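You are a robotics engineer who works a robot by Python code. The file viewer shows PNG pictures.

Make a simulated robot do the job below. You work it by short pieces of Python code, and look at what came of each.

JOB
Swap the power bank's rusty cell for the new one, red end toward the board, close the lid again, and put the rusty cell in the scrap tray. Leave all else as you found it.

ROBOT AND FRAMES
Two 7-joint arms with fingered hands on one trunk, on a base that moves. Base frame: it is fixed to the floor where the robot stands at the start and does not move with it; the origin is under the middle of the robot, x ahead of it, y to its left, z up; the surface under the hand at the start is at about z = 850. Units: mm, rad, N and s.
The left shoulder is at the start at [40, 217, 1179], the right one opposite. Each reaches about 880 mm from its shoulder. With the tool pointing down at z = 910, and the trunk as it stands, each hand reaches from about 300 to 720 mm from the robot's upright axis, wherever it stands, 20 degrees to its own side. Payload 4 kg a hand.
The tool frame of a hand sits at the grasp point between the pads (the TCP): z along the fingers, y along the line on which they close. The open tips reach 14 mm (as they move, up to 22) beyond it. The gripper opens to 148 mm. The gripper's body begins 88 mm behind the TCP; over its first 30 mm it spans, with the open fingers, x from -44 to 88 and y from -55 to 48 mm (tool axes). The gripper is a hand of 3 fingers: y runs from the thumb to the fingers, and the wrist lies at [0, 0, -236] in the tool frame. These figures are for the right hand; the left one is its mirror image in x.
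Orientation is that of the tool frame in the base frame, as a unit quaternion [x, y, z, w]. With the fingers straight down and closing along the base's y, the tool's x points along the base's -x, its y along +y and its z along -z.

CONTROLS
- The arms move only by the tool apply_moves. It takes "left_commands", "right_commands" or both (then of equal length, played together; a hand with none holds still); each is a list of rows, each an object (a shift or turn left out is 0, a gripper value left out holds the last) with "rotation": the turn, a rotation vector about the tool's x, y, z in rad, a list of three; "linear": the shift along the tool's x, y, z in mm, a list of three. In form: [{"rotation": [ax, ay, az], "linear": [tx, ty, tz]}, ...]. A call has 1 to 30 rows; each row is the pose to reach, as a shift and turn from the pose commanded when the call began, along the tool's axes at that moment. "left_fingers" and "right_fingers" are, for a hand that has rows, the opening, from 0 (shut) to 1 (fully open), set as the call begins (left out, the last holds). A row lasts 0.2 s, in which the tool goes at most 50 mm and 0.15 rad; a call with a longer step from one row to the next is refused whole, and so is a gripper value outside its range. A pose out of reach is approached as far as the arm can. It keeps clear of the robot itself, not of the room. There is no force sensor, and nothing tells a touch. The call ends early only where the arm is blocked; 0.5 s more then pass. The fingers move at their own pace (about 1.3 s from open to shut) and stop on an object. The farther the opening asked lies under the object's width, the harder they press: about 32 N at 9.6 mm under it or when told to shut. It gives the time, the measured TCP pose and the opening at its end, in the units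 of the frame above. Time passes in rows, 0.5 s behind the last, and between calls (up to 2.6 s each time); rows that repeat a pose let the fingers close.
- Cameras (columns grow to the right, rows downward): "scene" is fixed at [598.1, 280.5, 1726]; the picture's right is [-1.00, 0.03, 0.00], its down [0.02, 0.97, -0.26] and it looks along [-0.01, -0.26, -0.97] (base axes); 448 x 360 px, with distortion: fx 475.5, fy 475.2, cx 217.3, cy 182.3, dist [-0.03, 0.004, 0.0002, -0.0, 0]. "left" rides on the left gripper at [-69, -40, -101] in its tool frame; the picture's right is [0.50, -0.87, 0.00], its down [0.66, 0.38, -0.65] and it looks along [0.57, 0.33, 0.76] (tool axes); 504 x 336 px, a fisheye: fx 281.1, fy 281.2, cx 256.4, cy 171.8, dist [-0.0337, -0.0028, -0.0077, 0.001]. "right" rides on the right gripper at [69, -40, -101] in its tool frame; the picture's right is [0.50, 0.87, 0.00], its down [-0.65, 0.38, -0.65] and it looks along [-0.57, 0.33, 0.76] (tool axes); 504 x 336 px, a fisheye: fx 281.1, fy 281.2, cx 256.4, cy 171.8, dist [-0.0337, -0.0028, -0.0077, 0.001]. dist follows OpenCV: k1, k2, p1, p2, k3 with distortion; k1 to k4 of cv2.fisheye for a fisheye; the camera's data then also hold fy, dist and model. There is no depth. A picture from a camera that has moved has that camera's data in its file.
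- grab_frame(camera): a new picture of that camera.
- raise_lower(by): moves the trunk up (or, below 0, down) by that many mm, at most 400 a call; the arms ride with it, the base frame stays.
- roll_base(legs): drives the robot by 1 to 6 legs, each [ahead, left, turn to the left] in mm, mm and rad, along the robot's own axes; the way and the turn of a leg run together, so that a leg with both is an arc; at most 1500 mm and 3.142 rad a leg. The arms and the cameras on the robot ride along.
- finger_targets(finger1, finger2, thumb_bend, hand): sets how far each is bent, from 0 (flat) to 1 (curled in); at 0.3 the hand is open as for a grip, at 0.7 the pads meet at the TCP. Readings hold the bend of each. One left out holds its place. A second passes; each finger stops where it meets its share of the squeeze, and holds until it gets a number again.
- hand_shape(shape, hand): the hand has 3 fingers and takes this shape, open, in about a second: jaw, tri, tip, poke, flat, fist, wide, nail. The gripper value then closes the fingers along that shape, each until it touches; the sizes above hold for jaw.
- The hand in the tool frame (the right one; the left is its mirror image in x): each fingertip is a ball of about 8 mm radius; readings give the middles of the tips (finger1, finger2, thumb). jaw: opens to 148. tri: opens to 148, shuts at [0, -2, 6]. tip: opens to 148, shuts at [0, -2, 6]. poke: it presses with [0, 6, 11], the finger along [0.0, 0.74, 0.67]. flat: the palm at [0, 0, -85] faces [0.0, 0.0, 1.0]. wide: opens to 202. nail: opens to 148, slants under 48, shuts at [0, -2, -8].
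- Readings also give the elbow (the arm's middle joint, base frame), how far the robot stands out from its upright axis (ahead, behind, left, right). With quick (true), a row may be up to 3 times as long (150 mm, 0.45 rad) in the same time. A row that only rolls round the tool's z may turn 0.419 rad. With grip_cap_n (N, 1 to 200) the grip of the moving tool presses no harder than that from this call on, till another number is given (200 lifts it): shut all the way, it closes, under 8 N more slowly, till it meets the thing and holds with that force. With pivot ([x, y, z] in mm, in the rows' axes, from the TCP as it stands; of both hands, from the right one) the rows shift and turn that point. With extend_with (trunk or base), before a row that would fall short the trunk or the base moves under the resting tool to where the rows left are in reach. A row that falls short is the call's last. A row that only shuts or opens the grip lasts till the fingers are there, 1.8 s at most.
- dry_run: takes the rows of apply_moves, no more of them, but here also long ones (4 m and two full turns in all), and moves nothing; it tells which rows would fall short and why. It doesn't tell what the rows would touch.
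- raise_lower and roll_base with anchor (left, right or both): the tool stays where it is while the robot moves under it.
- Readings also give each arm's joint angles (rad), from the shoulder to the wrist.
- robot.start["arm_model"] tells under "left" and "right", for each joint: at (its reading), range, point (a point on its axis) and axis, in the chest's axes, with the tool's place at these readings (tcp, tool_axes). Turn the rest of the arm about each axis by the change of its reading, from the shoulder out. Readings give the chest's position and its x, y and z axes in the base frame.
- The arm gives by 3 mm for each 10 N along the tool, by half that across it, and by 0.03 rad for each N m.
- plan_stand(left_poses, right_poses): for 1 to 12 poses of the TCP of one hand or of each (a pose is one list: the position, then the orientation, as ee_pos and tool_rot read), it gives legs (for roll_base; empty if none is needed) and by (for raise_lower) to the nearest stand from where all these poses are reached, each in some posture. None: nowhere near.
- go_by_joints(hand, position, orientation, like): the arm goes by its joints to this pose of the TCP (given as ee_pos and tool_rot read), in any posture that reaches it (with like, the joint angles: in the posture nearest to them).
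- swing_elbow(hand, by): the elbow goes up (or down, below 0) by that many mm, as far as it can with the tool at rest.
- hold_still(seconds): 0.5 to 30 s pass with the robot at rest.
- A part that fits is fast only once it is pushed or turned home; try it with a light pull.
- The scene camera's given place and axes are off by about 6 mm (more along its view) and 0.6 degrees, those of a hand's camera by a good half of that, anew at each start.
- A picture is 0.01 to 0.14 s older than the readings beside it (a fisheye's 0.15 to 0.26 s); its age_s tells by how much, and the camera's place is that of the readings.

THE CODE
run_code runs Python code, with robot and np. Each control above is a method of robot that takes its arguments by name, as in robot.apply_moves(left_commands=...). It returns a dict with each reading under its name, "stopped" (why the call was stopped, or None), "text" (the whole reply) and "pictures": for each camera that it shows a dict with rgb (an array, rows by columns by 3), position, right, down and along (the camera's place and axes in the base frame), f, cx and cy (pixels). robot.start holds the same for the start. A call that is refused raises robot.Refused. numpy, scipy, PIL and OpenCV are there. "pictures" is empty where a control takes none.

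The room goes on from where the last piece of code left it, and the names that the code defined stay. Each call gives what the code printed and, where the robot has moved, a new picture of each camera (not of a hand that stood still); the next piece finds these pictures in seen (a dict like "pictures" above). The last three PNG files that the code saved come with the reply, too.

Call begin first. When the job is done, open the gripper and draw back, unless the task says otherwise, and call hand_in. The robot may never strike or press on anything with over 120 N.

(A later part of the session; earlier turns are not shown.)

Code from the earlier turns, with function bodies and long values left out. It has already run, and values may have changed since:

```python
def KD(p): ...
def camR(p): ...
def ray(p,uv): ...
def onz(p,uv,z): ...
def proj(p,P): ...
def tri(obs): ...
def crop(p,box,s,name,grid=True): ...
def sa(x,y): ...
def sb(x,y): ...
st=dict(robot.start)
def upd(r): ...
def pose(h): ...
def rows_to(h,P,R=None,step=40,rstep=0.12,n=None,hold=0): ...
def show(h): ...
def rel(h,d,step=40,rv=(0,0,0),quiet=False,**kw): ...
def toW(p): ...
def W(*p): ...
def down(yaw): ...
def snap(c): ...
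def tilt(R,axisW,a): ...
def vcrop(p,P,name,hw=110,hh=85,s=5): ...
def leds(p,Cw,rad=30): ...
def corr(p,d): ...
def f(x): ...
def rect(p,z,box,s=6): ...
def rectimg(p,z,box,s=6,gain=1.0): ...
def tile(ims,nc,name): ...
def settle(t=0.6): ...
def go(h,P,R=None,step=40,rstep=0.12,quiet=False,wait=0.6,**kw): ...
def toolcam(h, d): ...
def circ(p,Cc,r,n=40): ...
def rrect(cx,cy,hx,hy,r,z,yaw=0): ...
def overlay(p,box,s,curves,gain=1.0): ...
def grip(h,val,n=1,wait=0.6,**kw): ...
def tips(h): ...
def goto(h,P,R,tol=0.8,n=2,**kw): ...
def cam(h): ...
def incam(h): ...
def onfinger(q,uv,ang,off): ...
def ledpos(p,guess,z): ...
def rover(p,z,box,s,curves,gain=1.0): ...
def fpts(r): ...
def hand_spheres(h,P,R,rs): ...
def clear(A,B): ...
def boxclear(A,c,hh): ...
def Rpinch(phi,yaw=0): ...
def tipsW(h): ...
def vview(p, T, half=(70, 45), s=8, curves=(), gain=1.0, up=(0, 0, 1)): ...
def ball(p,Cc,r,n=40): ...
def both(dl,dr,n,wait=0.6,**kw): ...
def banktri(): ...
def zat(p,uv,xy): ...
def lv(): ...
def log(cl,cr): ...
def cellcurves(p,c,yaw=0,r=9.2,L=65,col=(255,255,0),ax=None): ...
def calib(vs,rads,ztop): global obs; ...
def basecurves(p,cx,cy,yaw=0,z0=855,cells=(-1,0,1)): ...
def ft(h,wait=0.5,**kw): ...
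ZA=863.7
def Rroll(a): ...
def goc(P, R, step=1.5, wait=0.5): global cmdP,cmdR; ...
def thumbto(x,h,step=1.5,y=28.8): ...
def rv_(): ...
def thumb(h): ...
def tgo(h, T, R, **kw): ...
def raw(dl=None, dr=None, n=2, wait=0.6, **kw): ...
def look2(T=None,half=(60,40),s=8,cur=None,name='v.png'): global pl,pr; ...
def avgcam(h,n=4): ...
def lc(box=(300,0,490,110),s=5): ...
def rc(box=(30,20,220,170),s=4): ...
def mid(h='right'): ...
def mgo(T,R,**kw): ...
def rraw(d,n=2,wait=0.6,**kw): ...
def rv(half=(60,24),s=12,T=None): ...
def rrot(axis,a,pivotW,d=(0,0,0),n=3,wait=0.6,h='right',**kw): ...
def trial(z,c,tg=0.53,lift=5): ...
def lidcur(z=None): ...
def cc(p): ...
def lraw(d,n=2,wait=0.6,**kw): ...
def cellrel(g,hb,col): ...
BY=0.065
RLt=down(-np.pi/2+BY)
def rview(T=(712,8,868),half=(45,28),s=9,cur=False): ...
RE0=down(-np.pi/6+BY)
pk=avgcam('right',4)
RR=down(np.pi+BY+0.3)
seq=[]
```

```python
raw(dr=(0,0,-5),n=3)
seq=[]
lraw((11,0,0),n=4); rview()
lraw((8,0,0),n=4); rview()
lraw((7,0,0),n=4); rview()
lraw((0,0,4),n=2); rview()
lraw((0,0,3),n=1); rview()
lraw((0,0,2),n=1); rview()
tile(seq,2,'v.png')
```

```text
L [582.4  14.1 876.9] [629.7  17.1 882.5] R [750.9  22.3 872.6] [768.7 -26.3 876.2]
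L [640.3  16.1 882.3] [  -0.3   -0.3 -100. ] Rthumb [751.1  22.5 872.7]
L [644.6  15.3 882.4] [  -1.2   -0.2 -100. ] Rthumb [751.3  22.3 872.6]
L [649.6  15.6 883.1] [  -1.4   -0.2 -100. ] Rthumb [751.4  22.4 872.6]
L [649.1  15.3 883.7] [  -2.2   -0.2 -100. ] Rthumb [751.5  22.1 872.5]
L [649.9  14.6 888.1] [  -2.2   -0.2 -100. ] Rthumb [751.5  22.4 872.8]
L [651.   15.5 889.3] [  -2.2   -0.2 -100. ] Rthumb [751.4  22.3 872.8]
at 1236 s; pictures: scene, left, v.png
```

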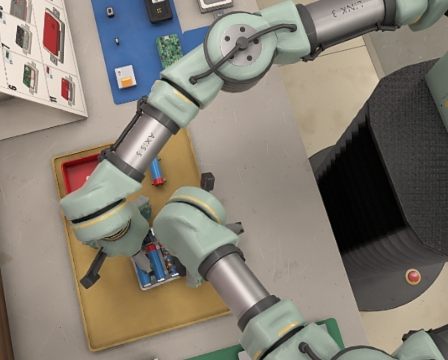

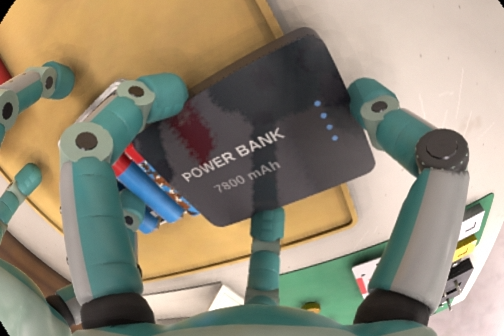

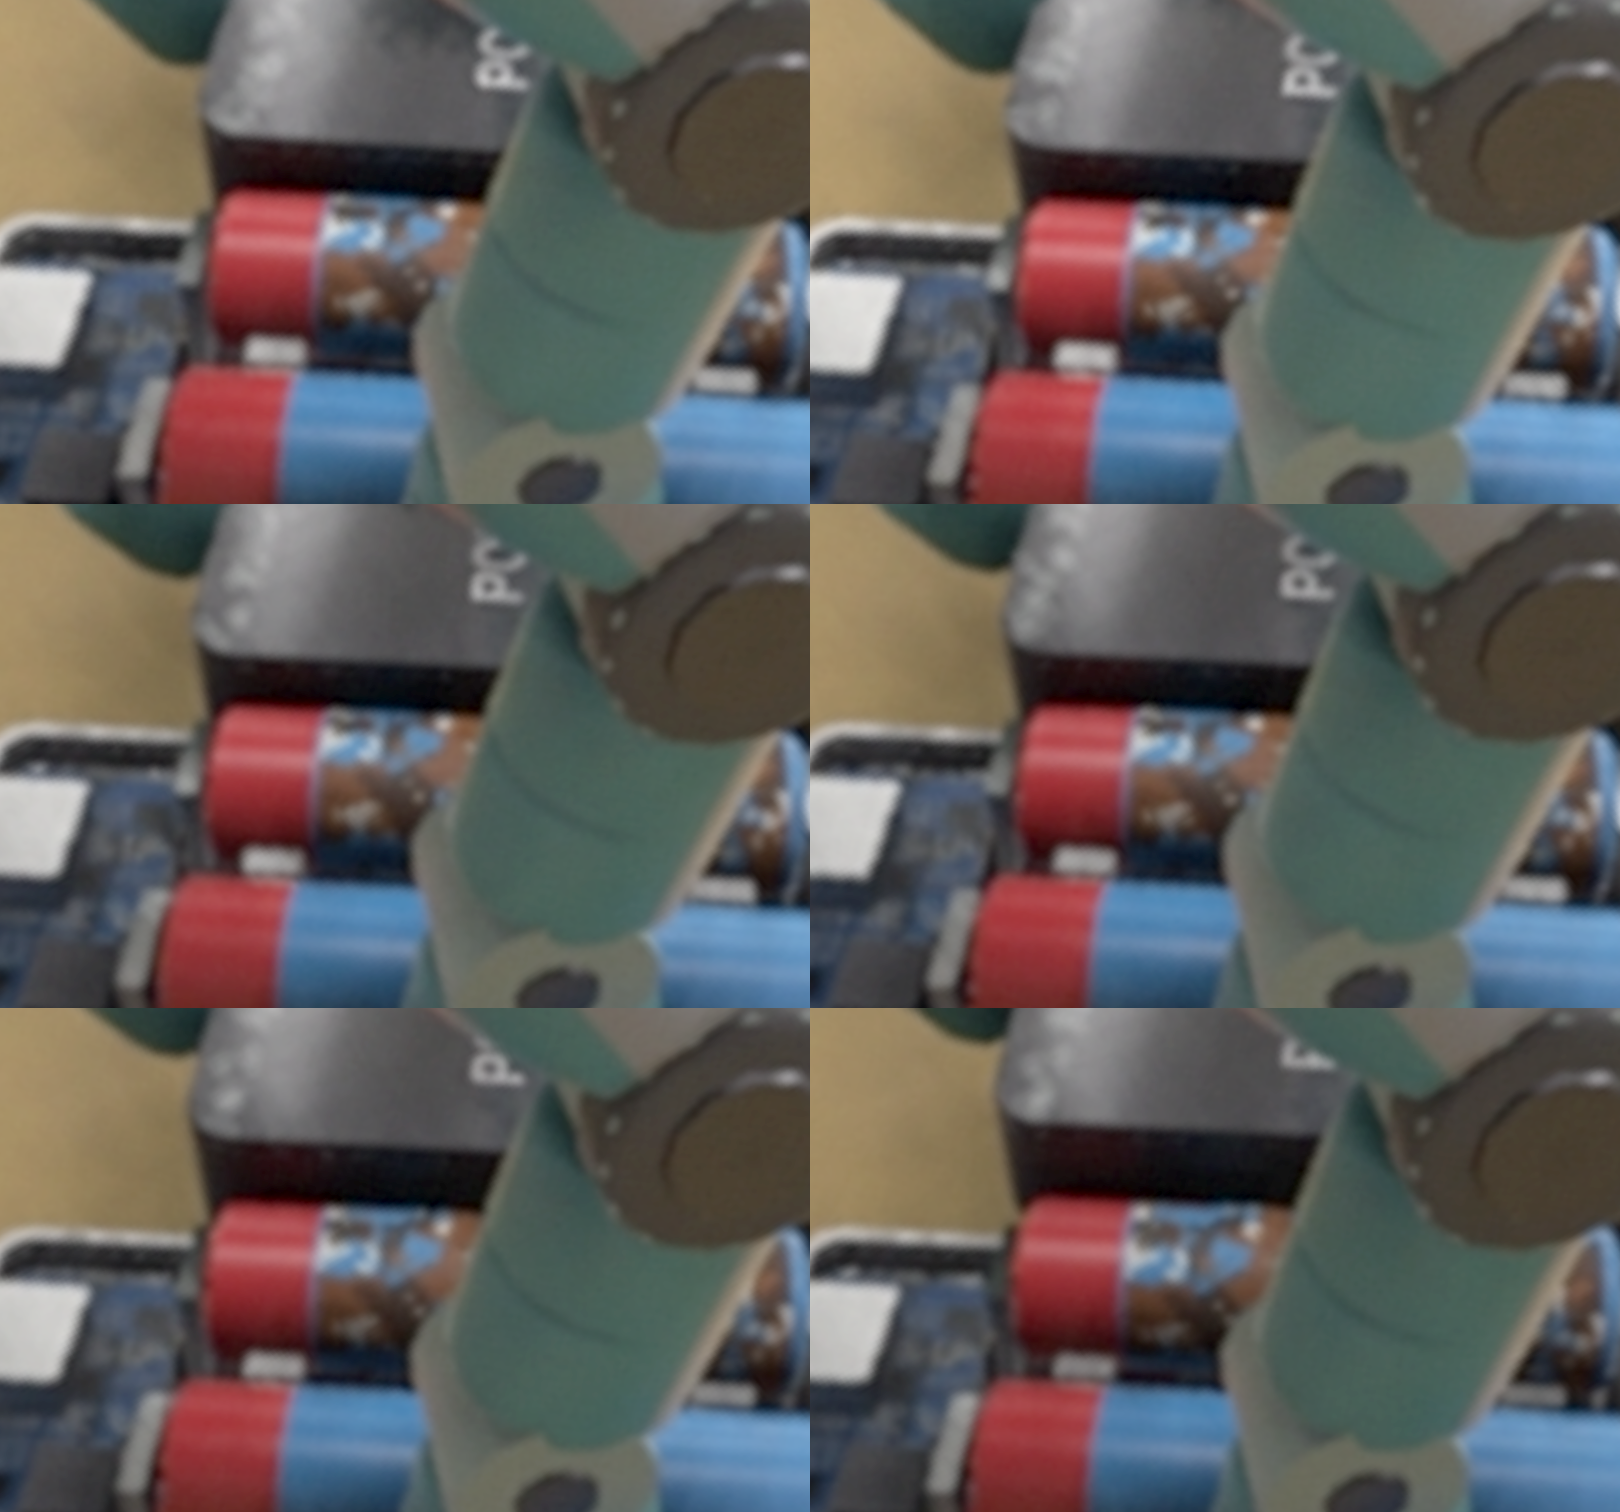

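```python
seq=[]
for d in [(1.5,0,2),(2,0,2),(2,0,1.5),(2,0,1.5)]:
    lraw(d,n=2); rview()
tile(seq,2,'v.png')
```

```text
L [657.8  15.8 897.6] [   0.5   -0.6 -100. ] Rthumb [749.9  21.  871.7]
L [661.1  15.3 899.7] [   1.7   -0.4 -100. ] Rthumb [749.7  20.9 871.3]
L [662.1  15.9 900. ] [   1.1   -0.4 -100. ] Rthumb [749.7  21.  871.2]
L [664.8  15.5 902.5] [   1.3   -0.3 -100. ] Rthumb [749.9  20.8 870.7]
at 1242 s; pictures: scene, left, v.png
```

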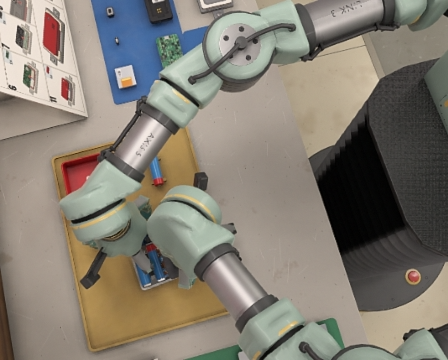

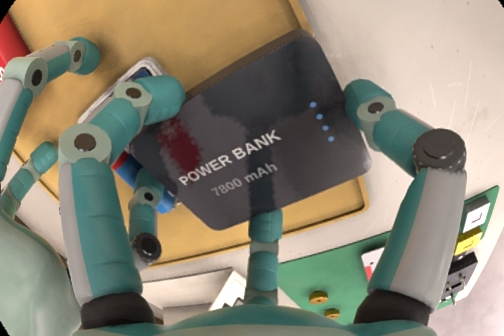

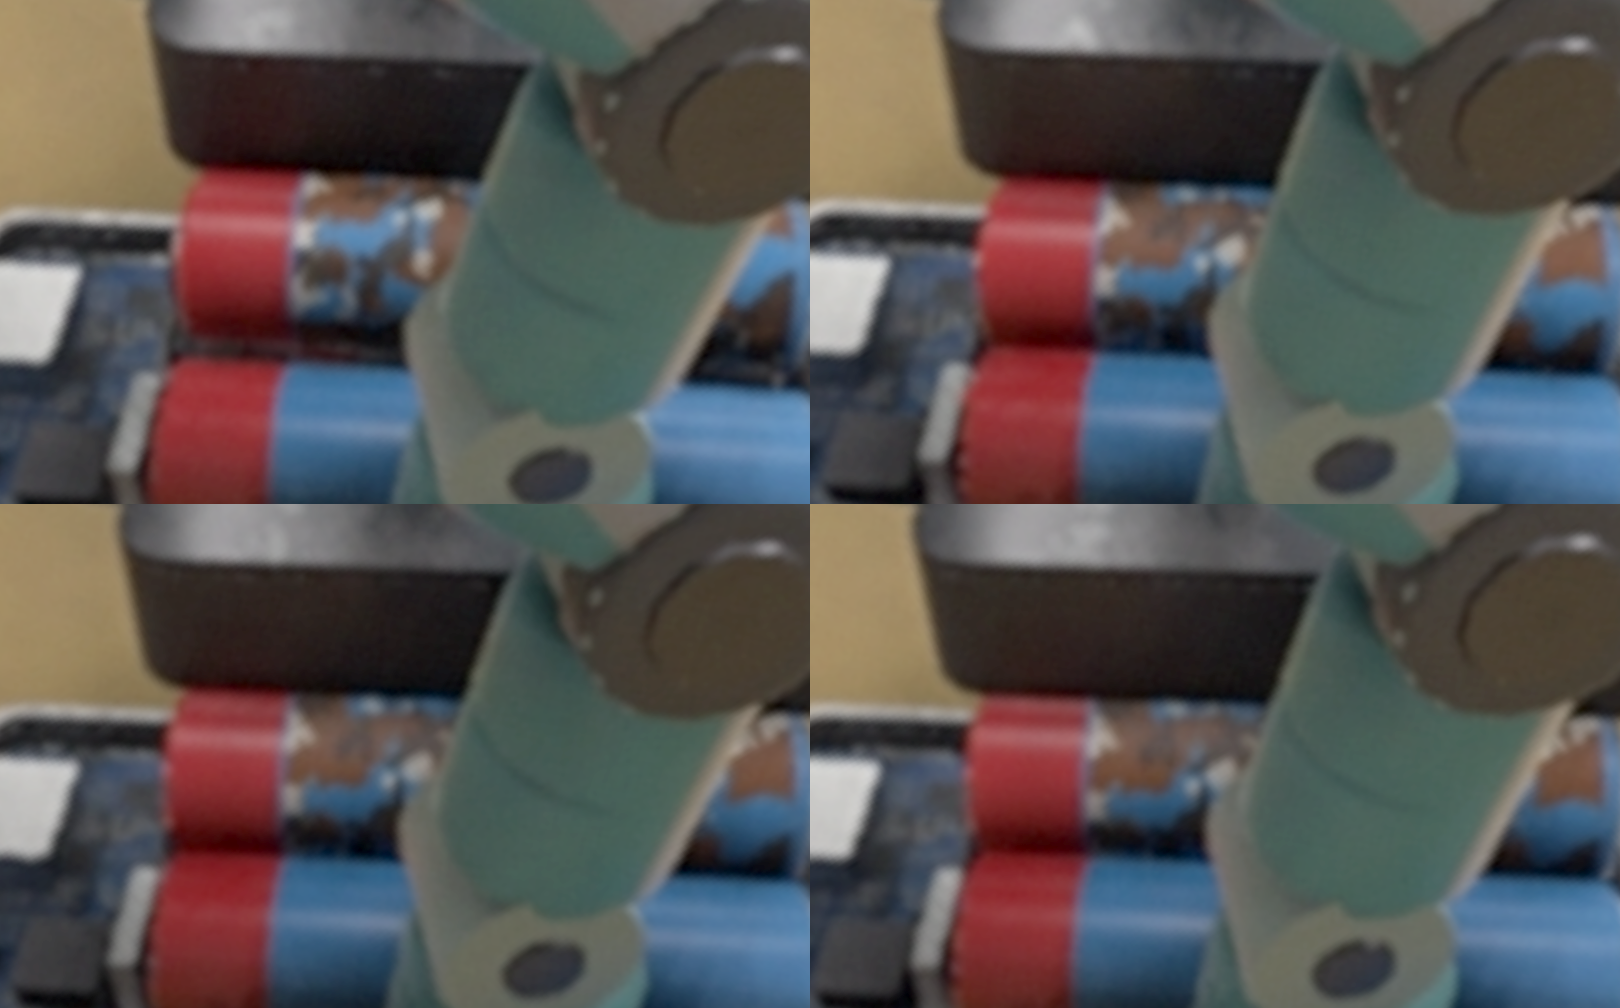

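```python
seq=[]
for d in [(0.5,0,3),(0,0,2.5),(0,0,3),(-10,0,5)]:
    lraw(d,n=3); rview()
tile(seq,2,'v.png')
```

```text
L [665.3  15.  902.9] [   0.4   -0.2 -100. ] Rthumb [749.8  21.  871.3]
L [666.8  15.1 904.2] [   0.1   -0.2 -100. ] Rthumb [749.8  21.2 871. ]
L [666.7  16.5 908. ] [   0.1   -0.2 -100. ] Rthumb [749.9  21.2 871.2]
L [655.6  17.8 911.2] [   0.1   -0.2 -100. ] Rthumb [749.9  21.2 870.8]
at 1249 s; pictures: scene, left, v.png
```

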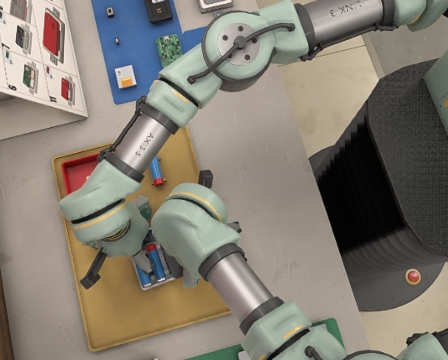

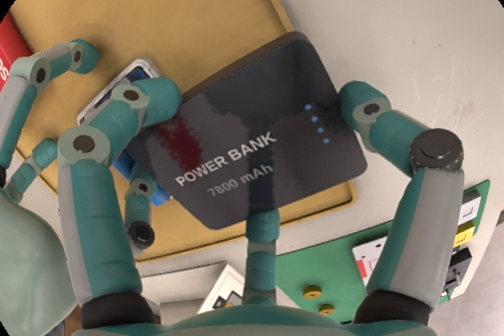

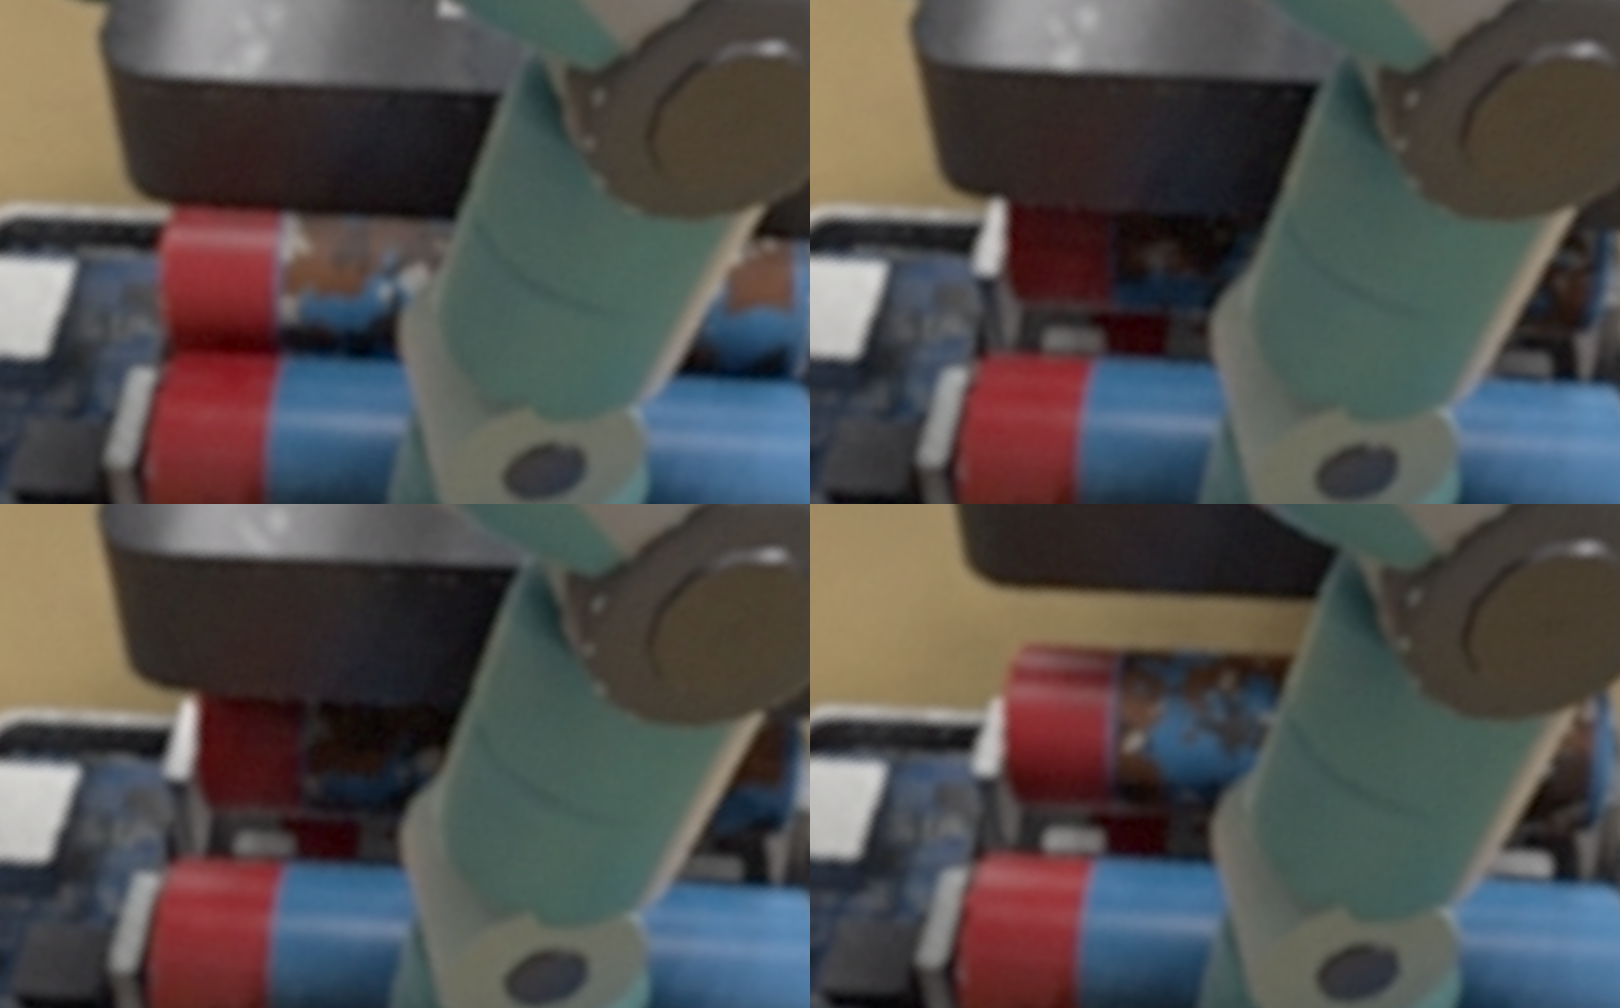

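```python
lraw((-30,0,15),n=4)
go('left',W(550,170,970),RLt,step=25,grip_cap_n=20)
raw(dr=(0,0,14),n=5)
raw(dr=(0,0,14),n=3)
raw(dr=(0,0,30),n=3)
RE=down(np.radians(150)+BY)
go('right',W(688,20,915),RE,step=12,grip_cap_n=10)
ft('right',finger1=0.46,thumb_bend=0.46,finger2=0.42)
pa=avgcam('right',2)
mgo((711,21,895),RE,step=6)
pb=avgcam('right',2)
def c2(p): return basecurves(p,737.5,8.5,BY,852,cells=(0,1))+cellcurves(p,(711,19.8,ZA+8),BY,L=63.5,col=(255,0,255))
tile([vview(p,W(715,18,870),(62,30),11,c2(p),1.3) for p in (pa,pb)],1,'v.png')
```

```text
L [625.1  16.3 928.3] [   0.1   -0.2 -100. ] Rthumb [749.9  21.2 870.6]
left t 1257.0 pos [492.2 300.9 968. ] W [550.49 172.53 968.  ] z [-0.001, -0.004, -1.0] y [0.953, 0.303, -0.002] w 84.7
L [501.9 166.9 961.9] [552.5 170.1 967.3] R [749.2  21.6 871.8] [767.6 -27.2 877.7]
L [502.  167.1 961.8] [552.7 170.1 967.1] R [748.8  20.5 882.3] [767.5 -29.  888.2]
L [503.5 166.9 961.8] [552.7 170.1 967.1] R [746.7  21.7 913.1] [765.4 -27.8 919. ]
right t 1266.9 pos [663.5 187.5 915.8] W [689.17  20.96 915.8 ] z [0.002, 0.002, -1.0] y [-0.215, -0.977, -0.002] w 89.3
right fingers w 75.8 bend [0.46, 0.42, 0.46] tips [[45.2, 25.5, 6.5], [-52.1, 30.0, 6.2], [0.2, -52.9, 6.0]]
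mid [711.4  20.9 893.9] f1 [714.1 -24.2 893.5] th [708.7  66.  894.2] gap 90.4
at 1271 s; pictures: scene, right, left, v.png
```

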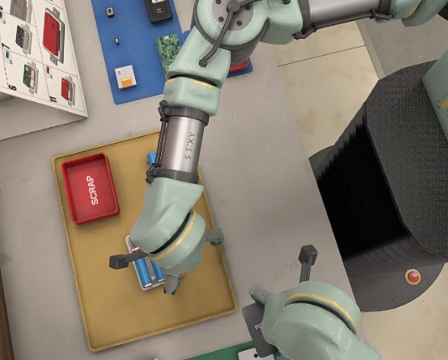

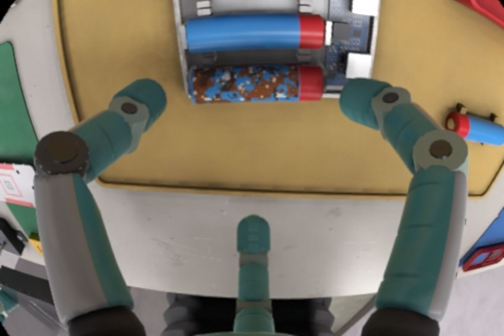

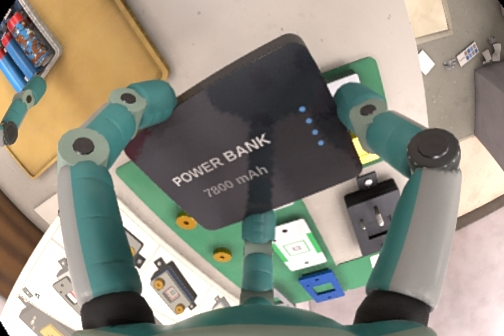

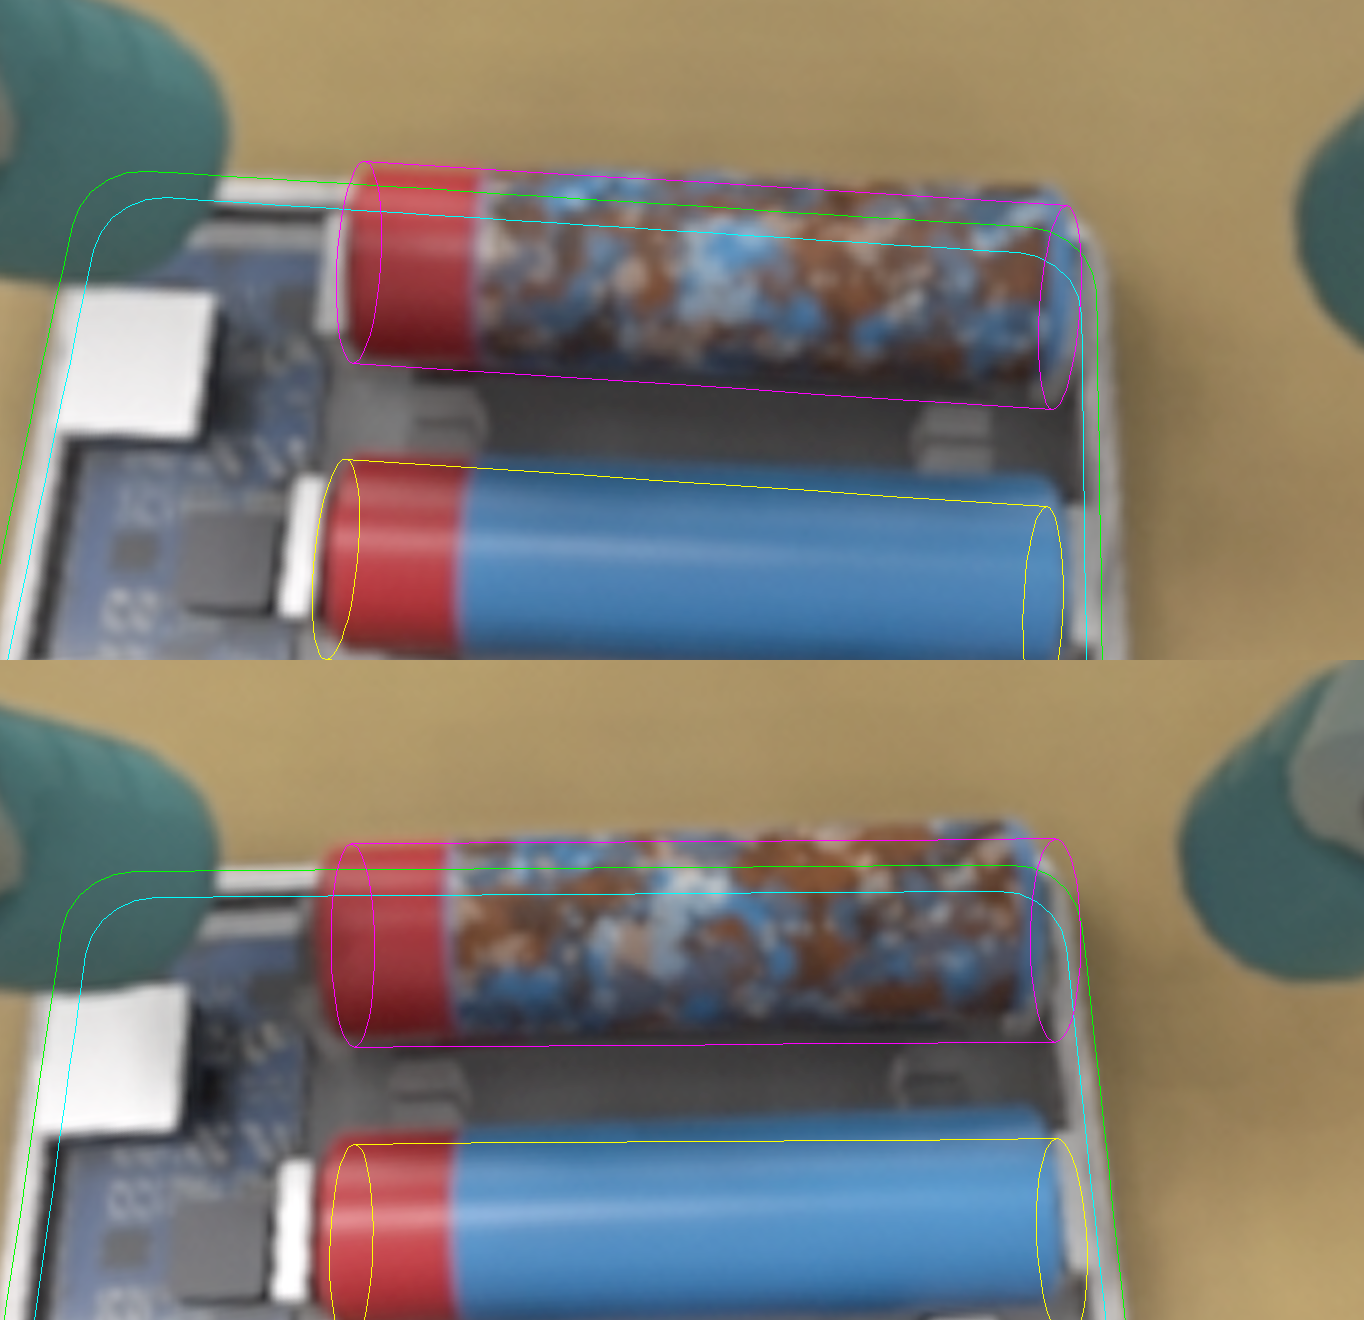

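```python
BY=0.088
RE=down(np.radians(150)+BY)
ft('right',finger1=0.485,thumb_bend=0.485)
mgo((709.5,18.5,886),RE,step=4)
seq=[]; rc((130,50,380,130),4)
mgo((709.5,18.5,879),RE,step=3); rc((130,50,380,130),4)
tile(seq,1,'v.png')
```

```text
right fingers w 69.6 bend [0.48, 0.42, 0.48] tips [[41.2, 23.8, 5.9], [-52.1, 30.0, 6.2], [-0.2, -49.1, 6.3]]
mid [710.1  19.5 887. ] f1 [713.6 -22.3 887.3] th [706.7  61.3 886.7] gap 83.8
mid [708.2  15.8 879.3] f1 [711.7 -26.  879.6] th [704.7  57.5 879. ] gap 83.8
at 1279 s; pictures: scene, right, v.png
```

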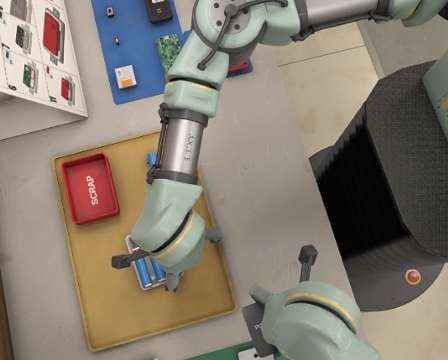

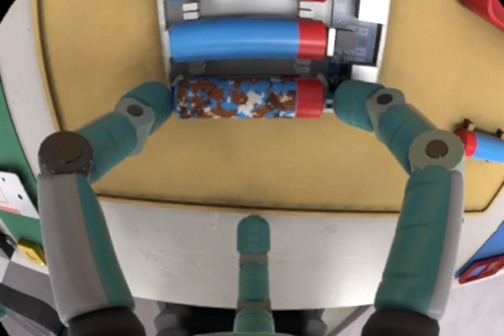

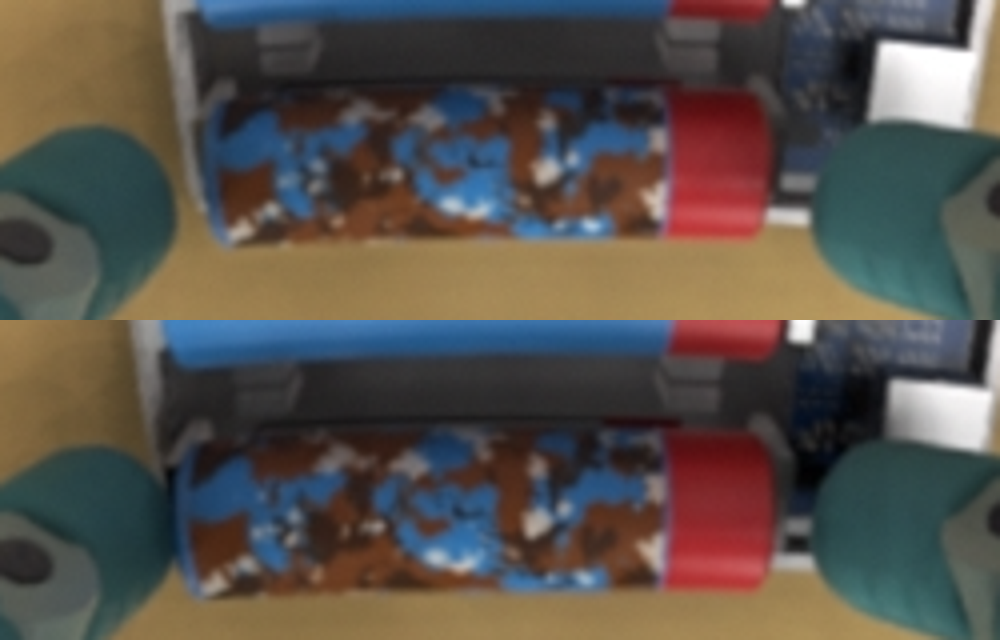

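```python
seq=[]
rraw((0.5,2.2,-1.5),grip_cap_n=12); rc((130,50,380,130),4)
ft('right',finger1=0.54,thumb_bend=0.535); print(tipsW('right')[[0,2]].round(1).tolist()); rc((130,50,380,130),4)
rraw((0,0,6),n=4); rc((130,50,380,130),4)
rraw((0,0,8),n=4); rc((130,50,380,130),4)
tile(seq,1,'v.png')
```

```text
mid [709.4  19.7 877.9] f1 [712.9 -22.1 878.2] th [705.9  61.5 877.6] gap 83.8
right fingers w 61.3 bend [0.48, 0.42, 0.54] tips [[39.8, 27.1, 6.5], [-52.1, 30.0, 6.2], [-0.1, -37.4, 5.8]]
[[710.4, -24.5, 877.6], [701.1, 50.7, 878.1]]
mid [707.2  11.6 883.6] f1 [711.7 -26.5 883.6] th [702.7  49.7 883.7] gap 76.7
mid [705.6  11.8 891.1] f1 [710.1 -26.3 891.1] th [701.1  50.  891.2] gap 76.7
at 1289 s; pictures: scene, right, v.png
```

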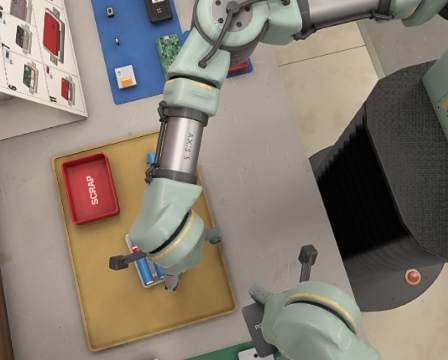

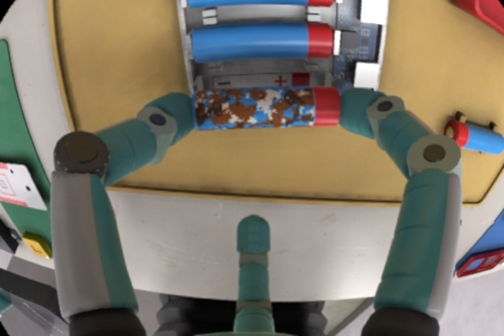

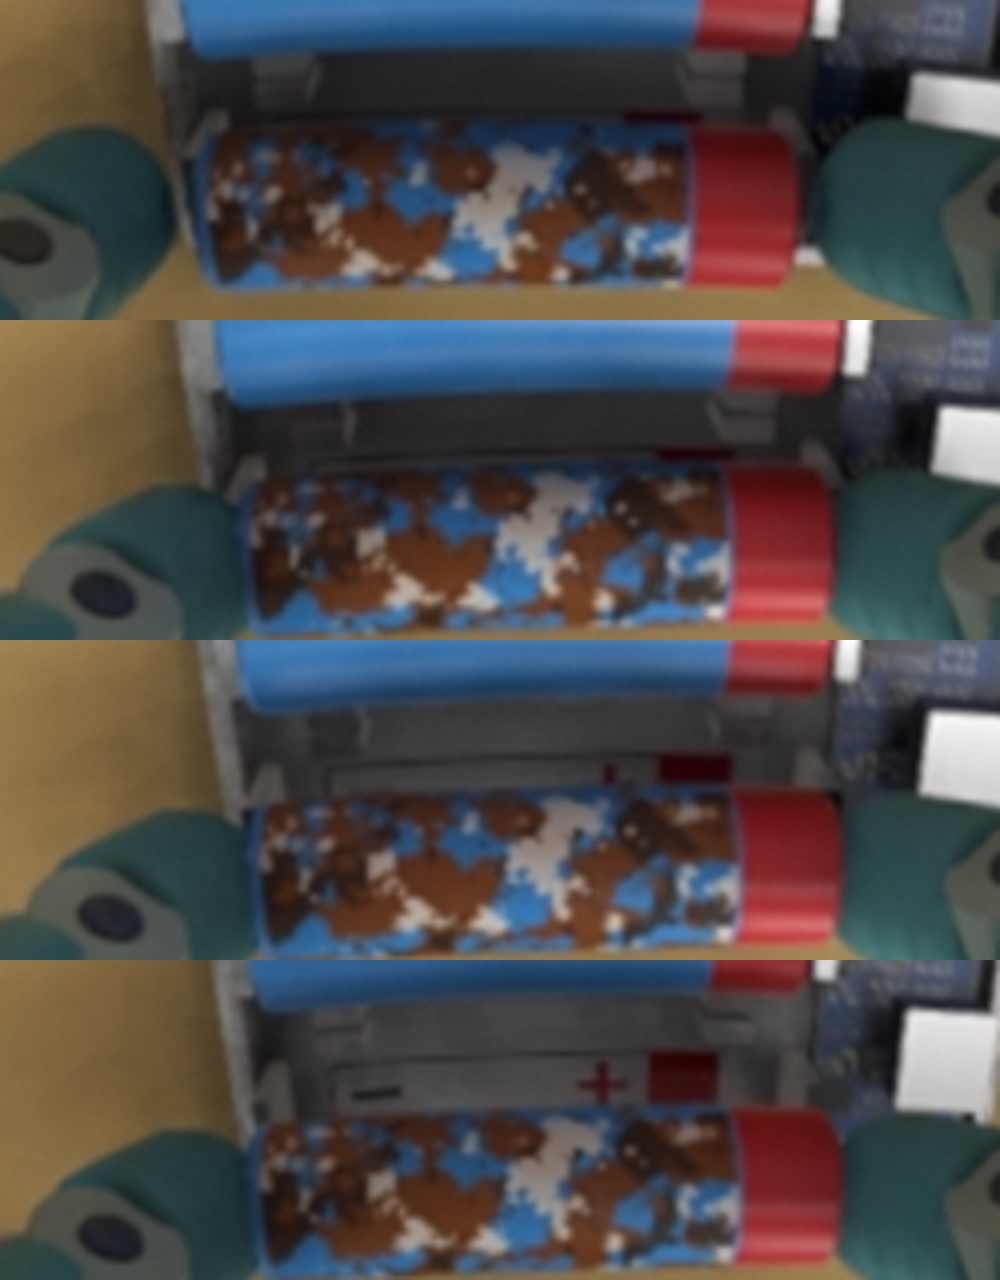

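```python
rraw((0,0,28),n=5)
pbay=avgcam('right',2)
RE=down(np.radians(150))
mgo((760,-70,922),RE,step=15)
mgo((812,-144,915),RE,step=12)
p=avgcam('right',2)
a=rover(p,877,(750,880,-220,-70),5,[(rrect(818,-144,40,60,6,877,0),(0,255,0))],1.2)
b=rover(pbay,ZA,(680,790,-60,70),6,basecurves(pbay,734,2,0.1,852),1.3)
tile([a,b],2,'v.png')
```

```text
mid [705.4  10.4 919.1] f1 [709.9 -27.7 919.1] th [700.9  48.5 919.2] gap 76.7
mid [759.5 -68.3 919.9] f1 [ 760.7 -106.7  919.5] th [758.3 -30.  920.2] gap 76.7
mid [ 813.9 -145.   915.8] f1 [ 815.3 -183.4  915.4] th [ 812.6 -106.7  916.2] gap 76.7
at 1297 s; pictures: scene, right, v.png
```

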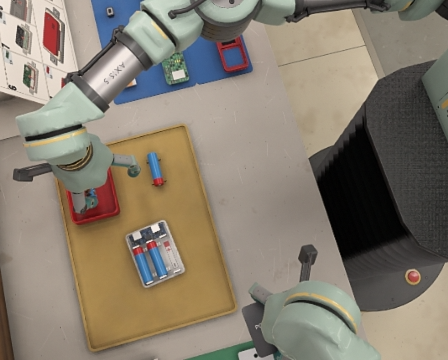

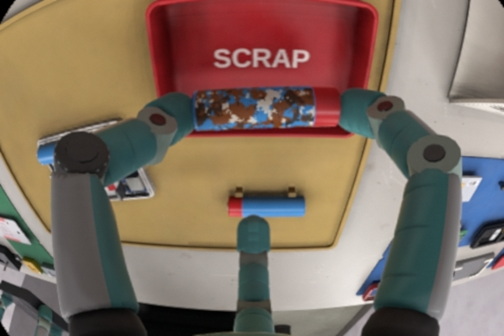

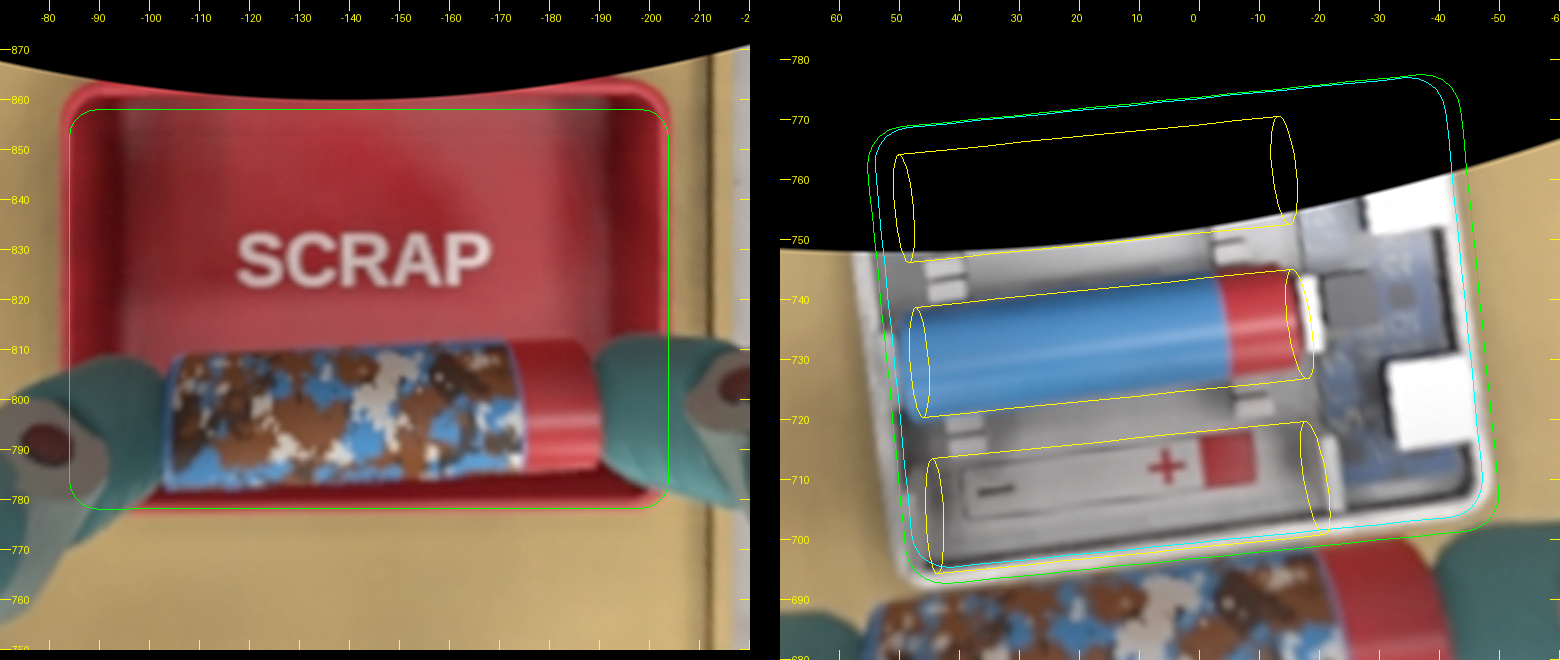

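```python
mgo((816,-143,890),RE,step=6)
mgo((816,-143,876),RE,step=4)
seq=[]; rc((100,0,420,170),3)
ft('right',finger1=0.48,thumb_bend=0.495); rc((100,0,420,170),3)
rraw((0,0,20),n=4)
rraw((-10,0,25),n=3); rc((100,0,420,170),3)
tile(seq,1,'v.png')
```

```text
mid [ 816.5 -141.   891. ] f1 [ 817.5 -179.4  891.1] th [ 815.6 -102.7  891. ] gap 76.7
mid [ 815.3 -144.7  876.4] f1 [ 816.3 -183.   876.5] th [ 814.4 -106.3  876.4] gap 76.7
right fingers w 67.3 bend [0.48, 0.42, 0.49] tips [[42.9, 23.1, 5.6], [-52.1, 30.0, 6.2], [-0.6, -44.9, 5.5]]
mid [ 818.7 -139.9  895.9] f1 [ 820.3 -180.2  896. ] th [817.  -99.6 895.8] gap 80.7
mid [ 807.7 -139.   920.5] f1 [ 808.8 -179.5  920.7] th [806.7 -98.5 920.3] gap 81.1
at 1306 s; pictures: scene, right, v.png
```

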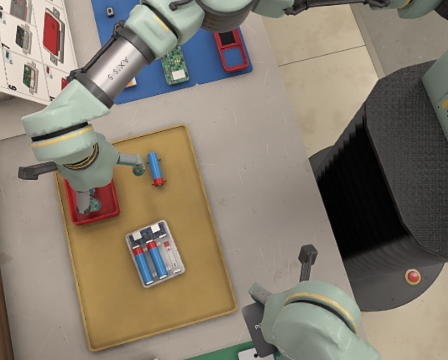

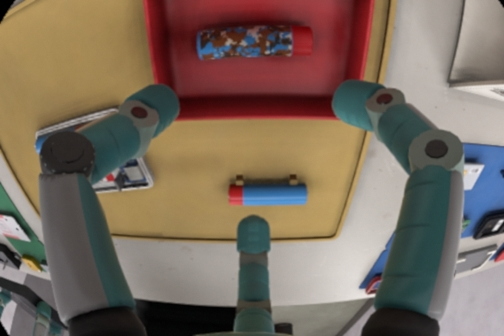

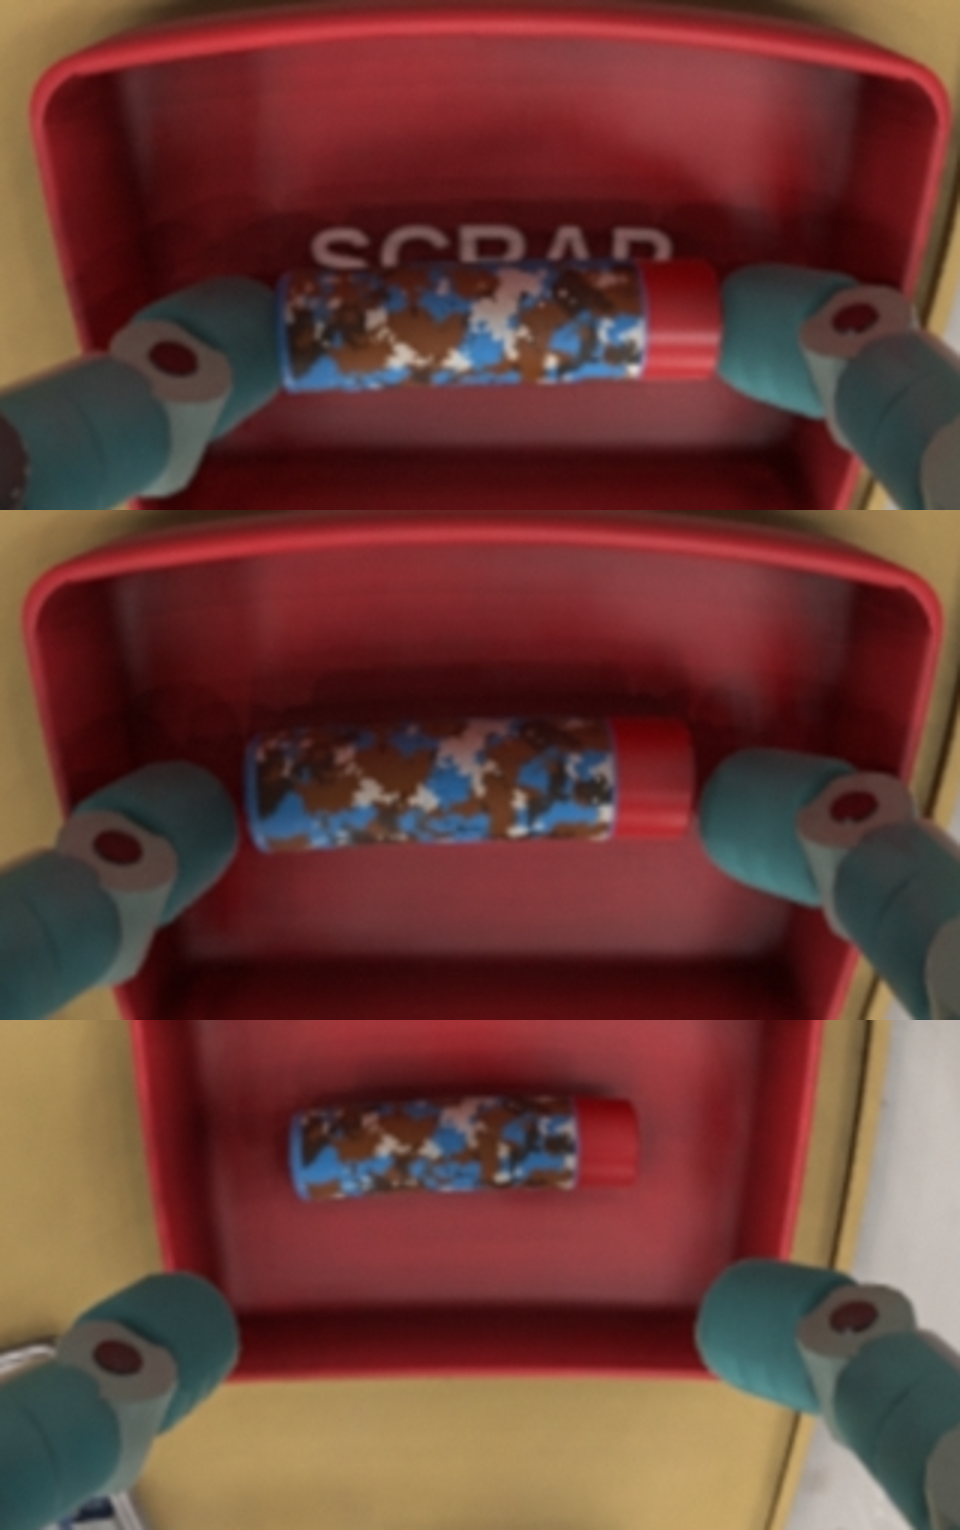

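```python
ft('right',finger1=0.47,thumb_bend=0.47,finger2=0.6)
go('right',W(715,-140,940),RE,step=20)
go('right',W(715,-145,940),down(1.0),step=20,rstep=0.13)
RN=down(-np.pi/6)
rows=rows_to('right',W(717,-146,935),RN,20,0.13); print(robot.dry_run(right_commands=rows)['text'][:300])
go('right',W(717,-146,935),RN,step=20,rstep=0.13)
mgo((695,-146,897),RN,step=10)
p=avgcam('right',2)
P,R=pose('right'); cur=[(ball(p,P+R.apply(t),8),(255,0,255)) for t in st['right_fingertips']]
vview(p,W(695,-146,865),(62,28),11,cellcurves(p,(695,-146,861.1),L=63.5)+cur,1.3).save('v.png')
print(st['right_joint angles'])
```

```text
right fingers w 72.0 bend [0.47, 0.6, 0.47] tips [[42.9, 25.6, 5.6], [-22.7, 13.8, 6.7], [-0.1, -49.9, 6.5]]
right t 1310.3 pos [727.2  34.4 941.8] W [ 713.83 -143.01  941.8 ] z [-0.002, 0.002, -1.0] y [-0.271, -0.962, -0.002] w 72.0
right t 1315.0 pos [729.8  34.8 937.8] W [ 716.45 -143.26  937.8 ] z [0.001, 0.006, -1.0] y [-0.948, 0.32, 0.001] w 72.0
every row is in reach
right fingertips at the last pose, as now bent (base frame): [[696.0, 68.0, 930.0], [756.0, 39.0, 930.0], [717.0, -16.0, 930.0]]
right t 1318.7 pos [730.6  31.2 934.8] W [ 716.35 -146.94  934.8 ] z [0.001, -0.004, -1.0] y [0.269, 0.963, -0.004] w 72.0
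mid [ 695.6 -143.9  899. ] f1 [ 696.1 -100.5  899.6] th [ 695.2 -187.3  898.4] gap 86.9
[1.511, 0.428, -1.491, 1.312, -2.278, 1.957, 2.34]
at 1321 s; pictures: scene, right, v.png
```

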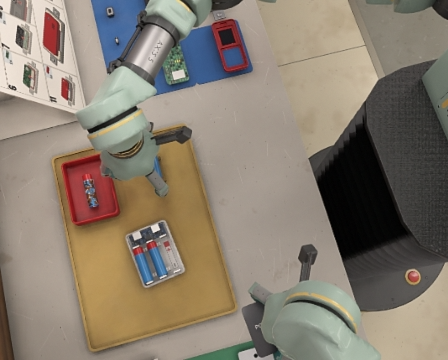

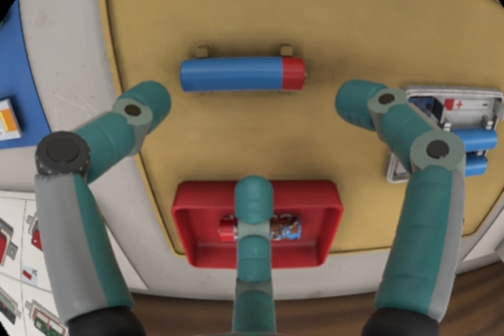

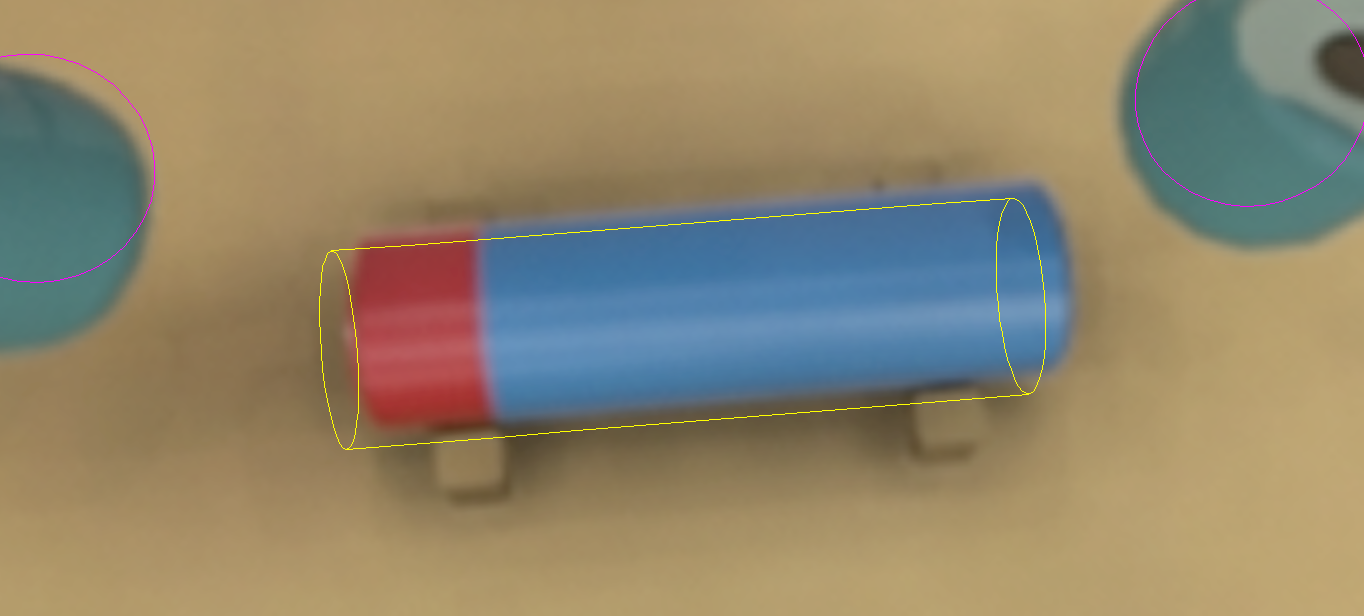

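```python
seq=[]
ft('right',finger1=0.48,thumb_bend=0.48)
mgo((697,-148.6,882),RN,step=6); rc((130,50,380,130),4)
mgo((697,-148.6,874),RN,step=4); rc((130,50,380,130),4)
tile(seq,1,'v.png')
```

```text
right fingers w 69.6 bend [0.48, 0.6, 0.48] tips [[43.6, 24.0, 6.1], [-22.7, 13.8, 6.7], [0.2, -48.7, 5.6]]
mid [ 695.7 -148.4  881.8] f1 [ 695.3 -106.1  881.7] th [ 696.1 -190.7  881.9] gap 84.7
mid [ 697.8 -150.   873.9] f1 [ 697.  -107.7  873.5] th [ 698.6 -192.3  874.3] gap 84.7
at 1326 s; pictures: scene, right, v.png
```

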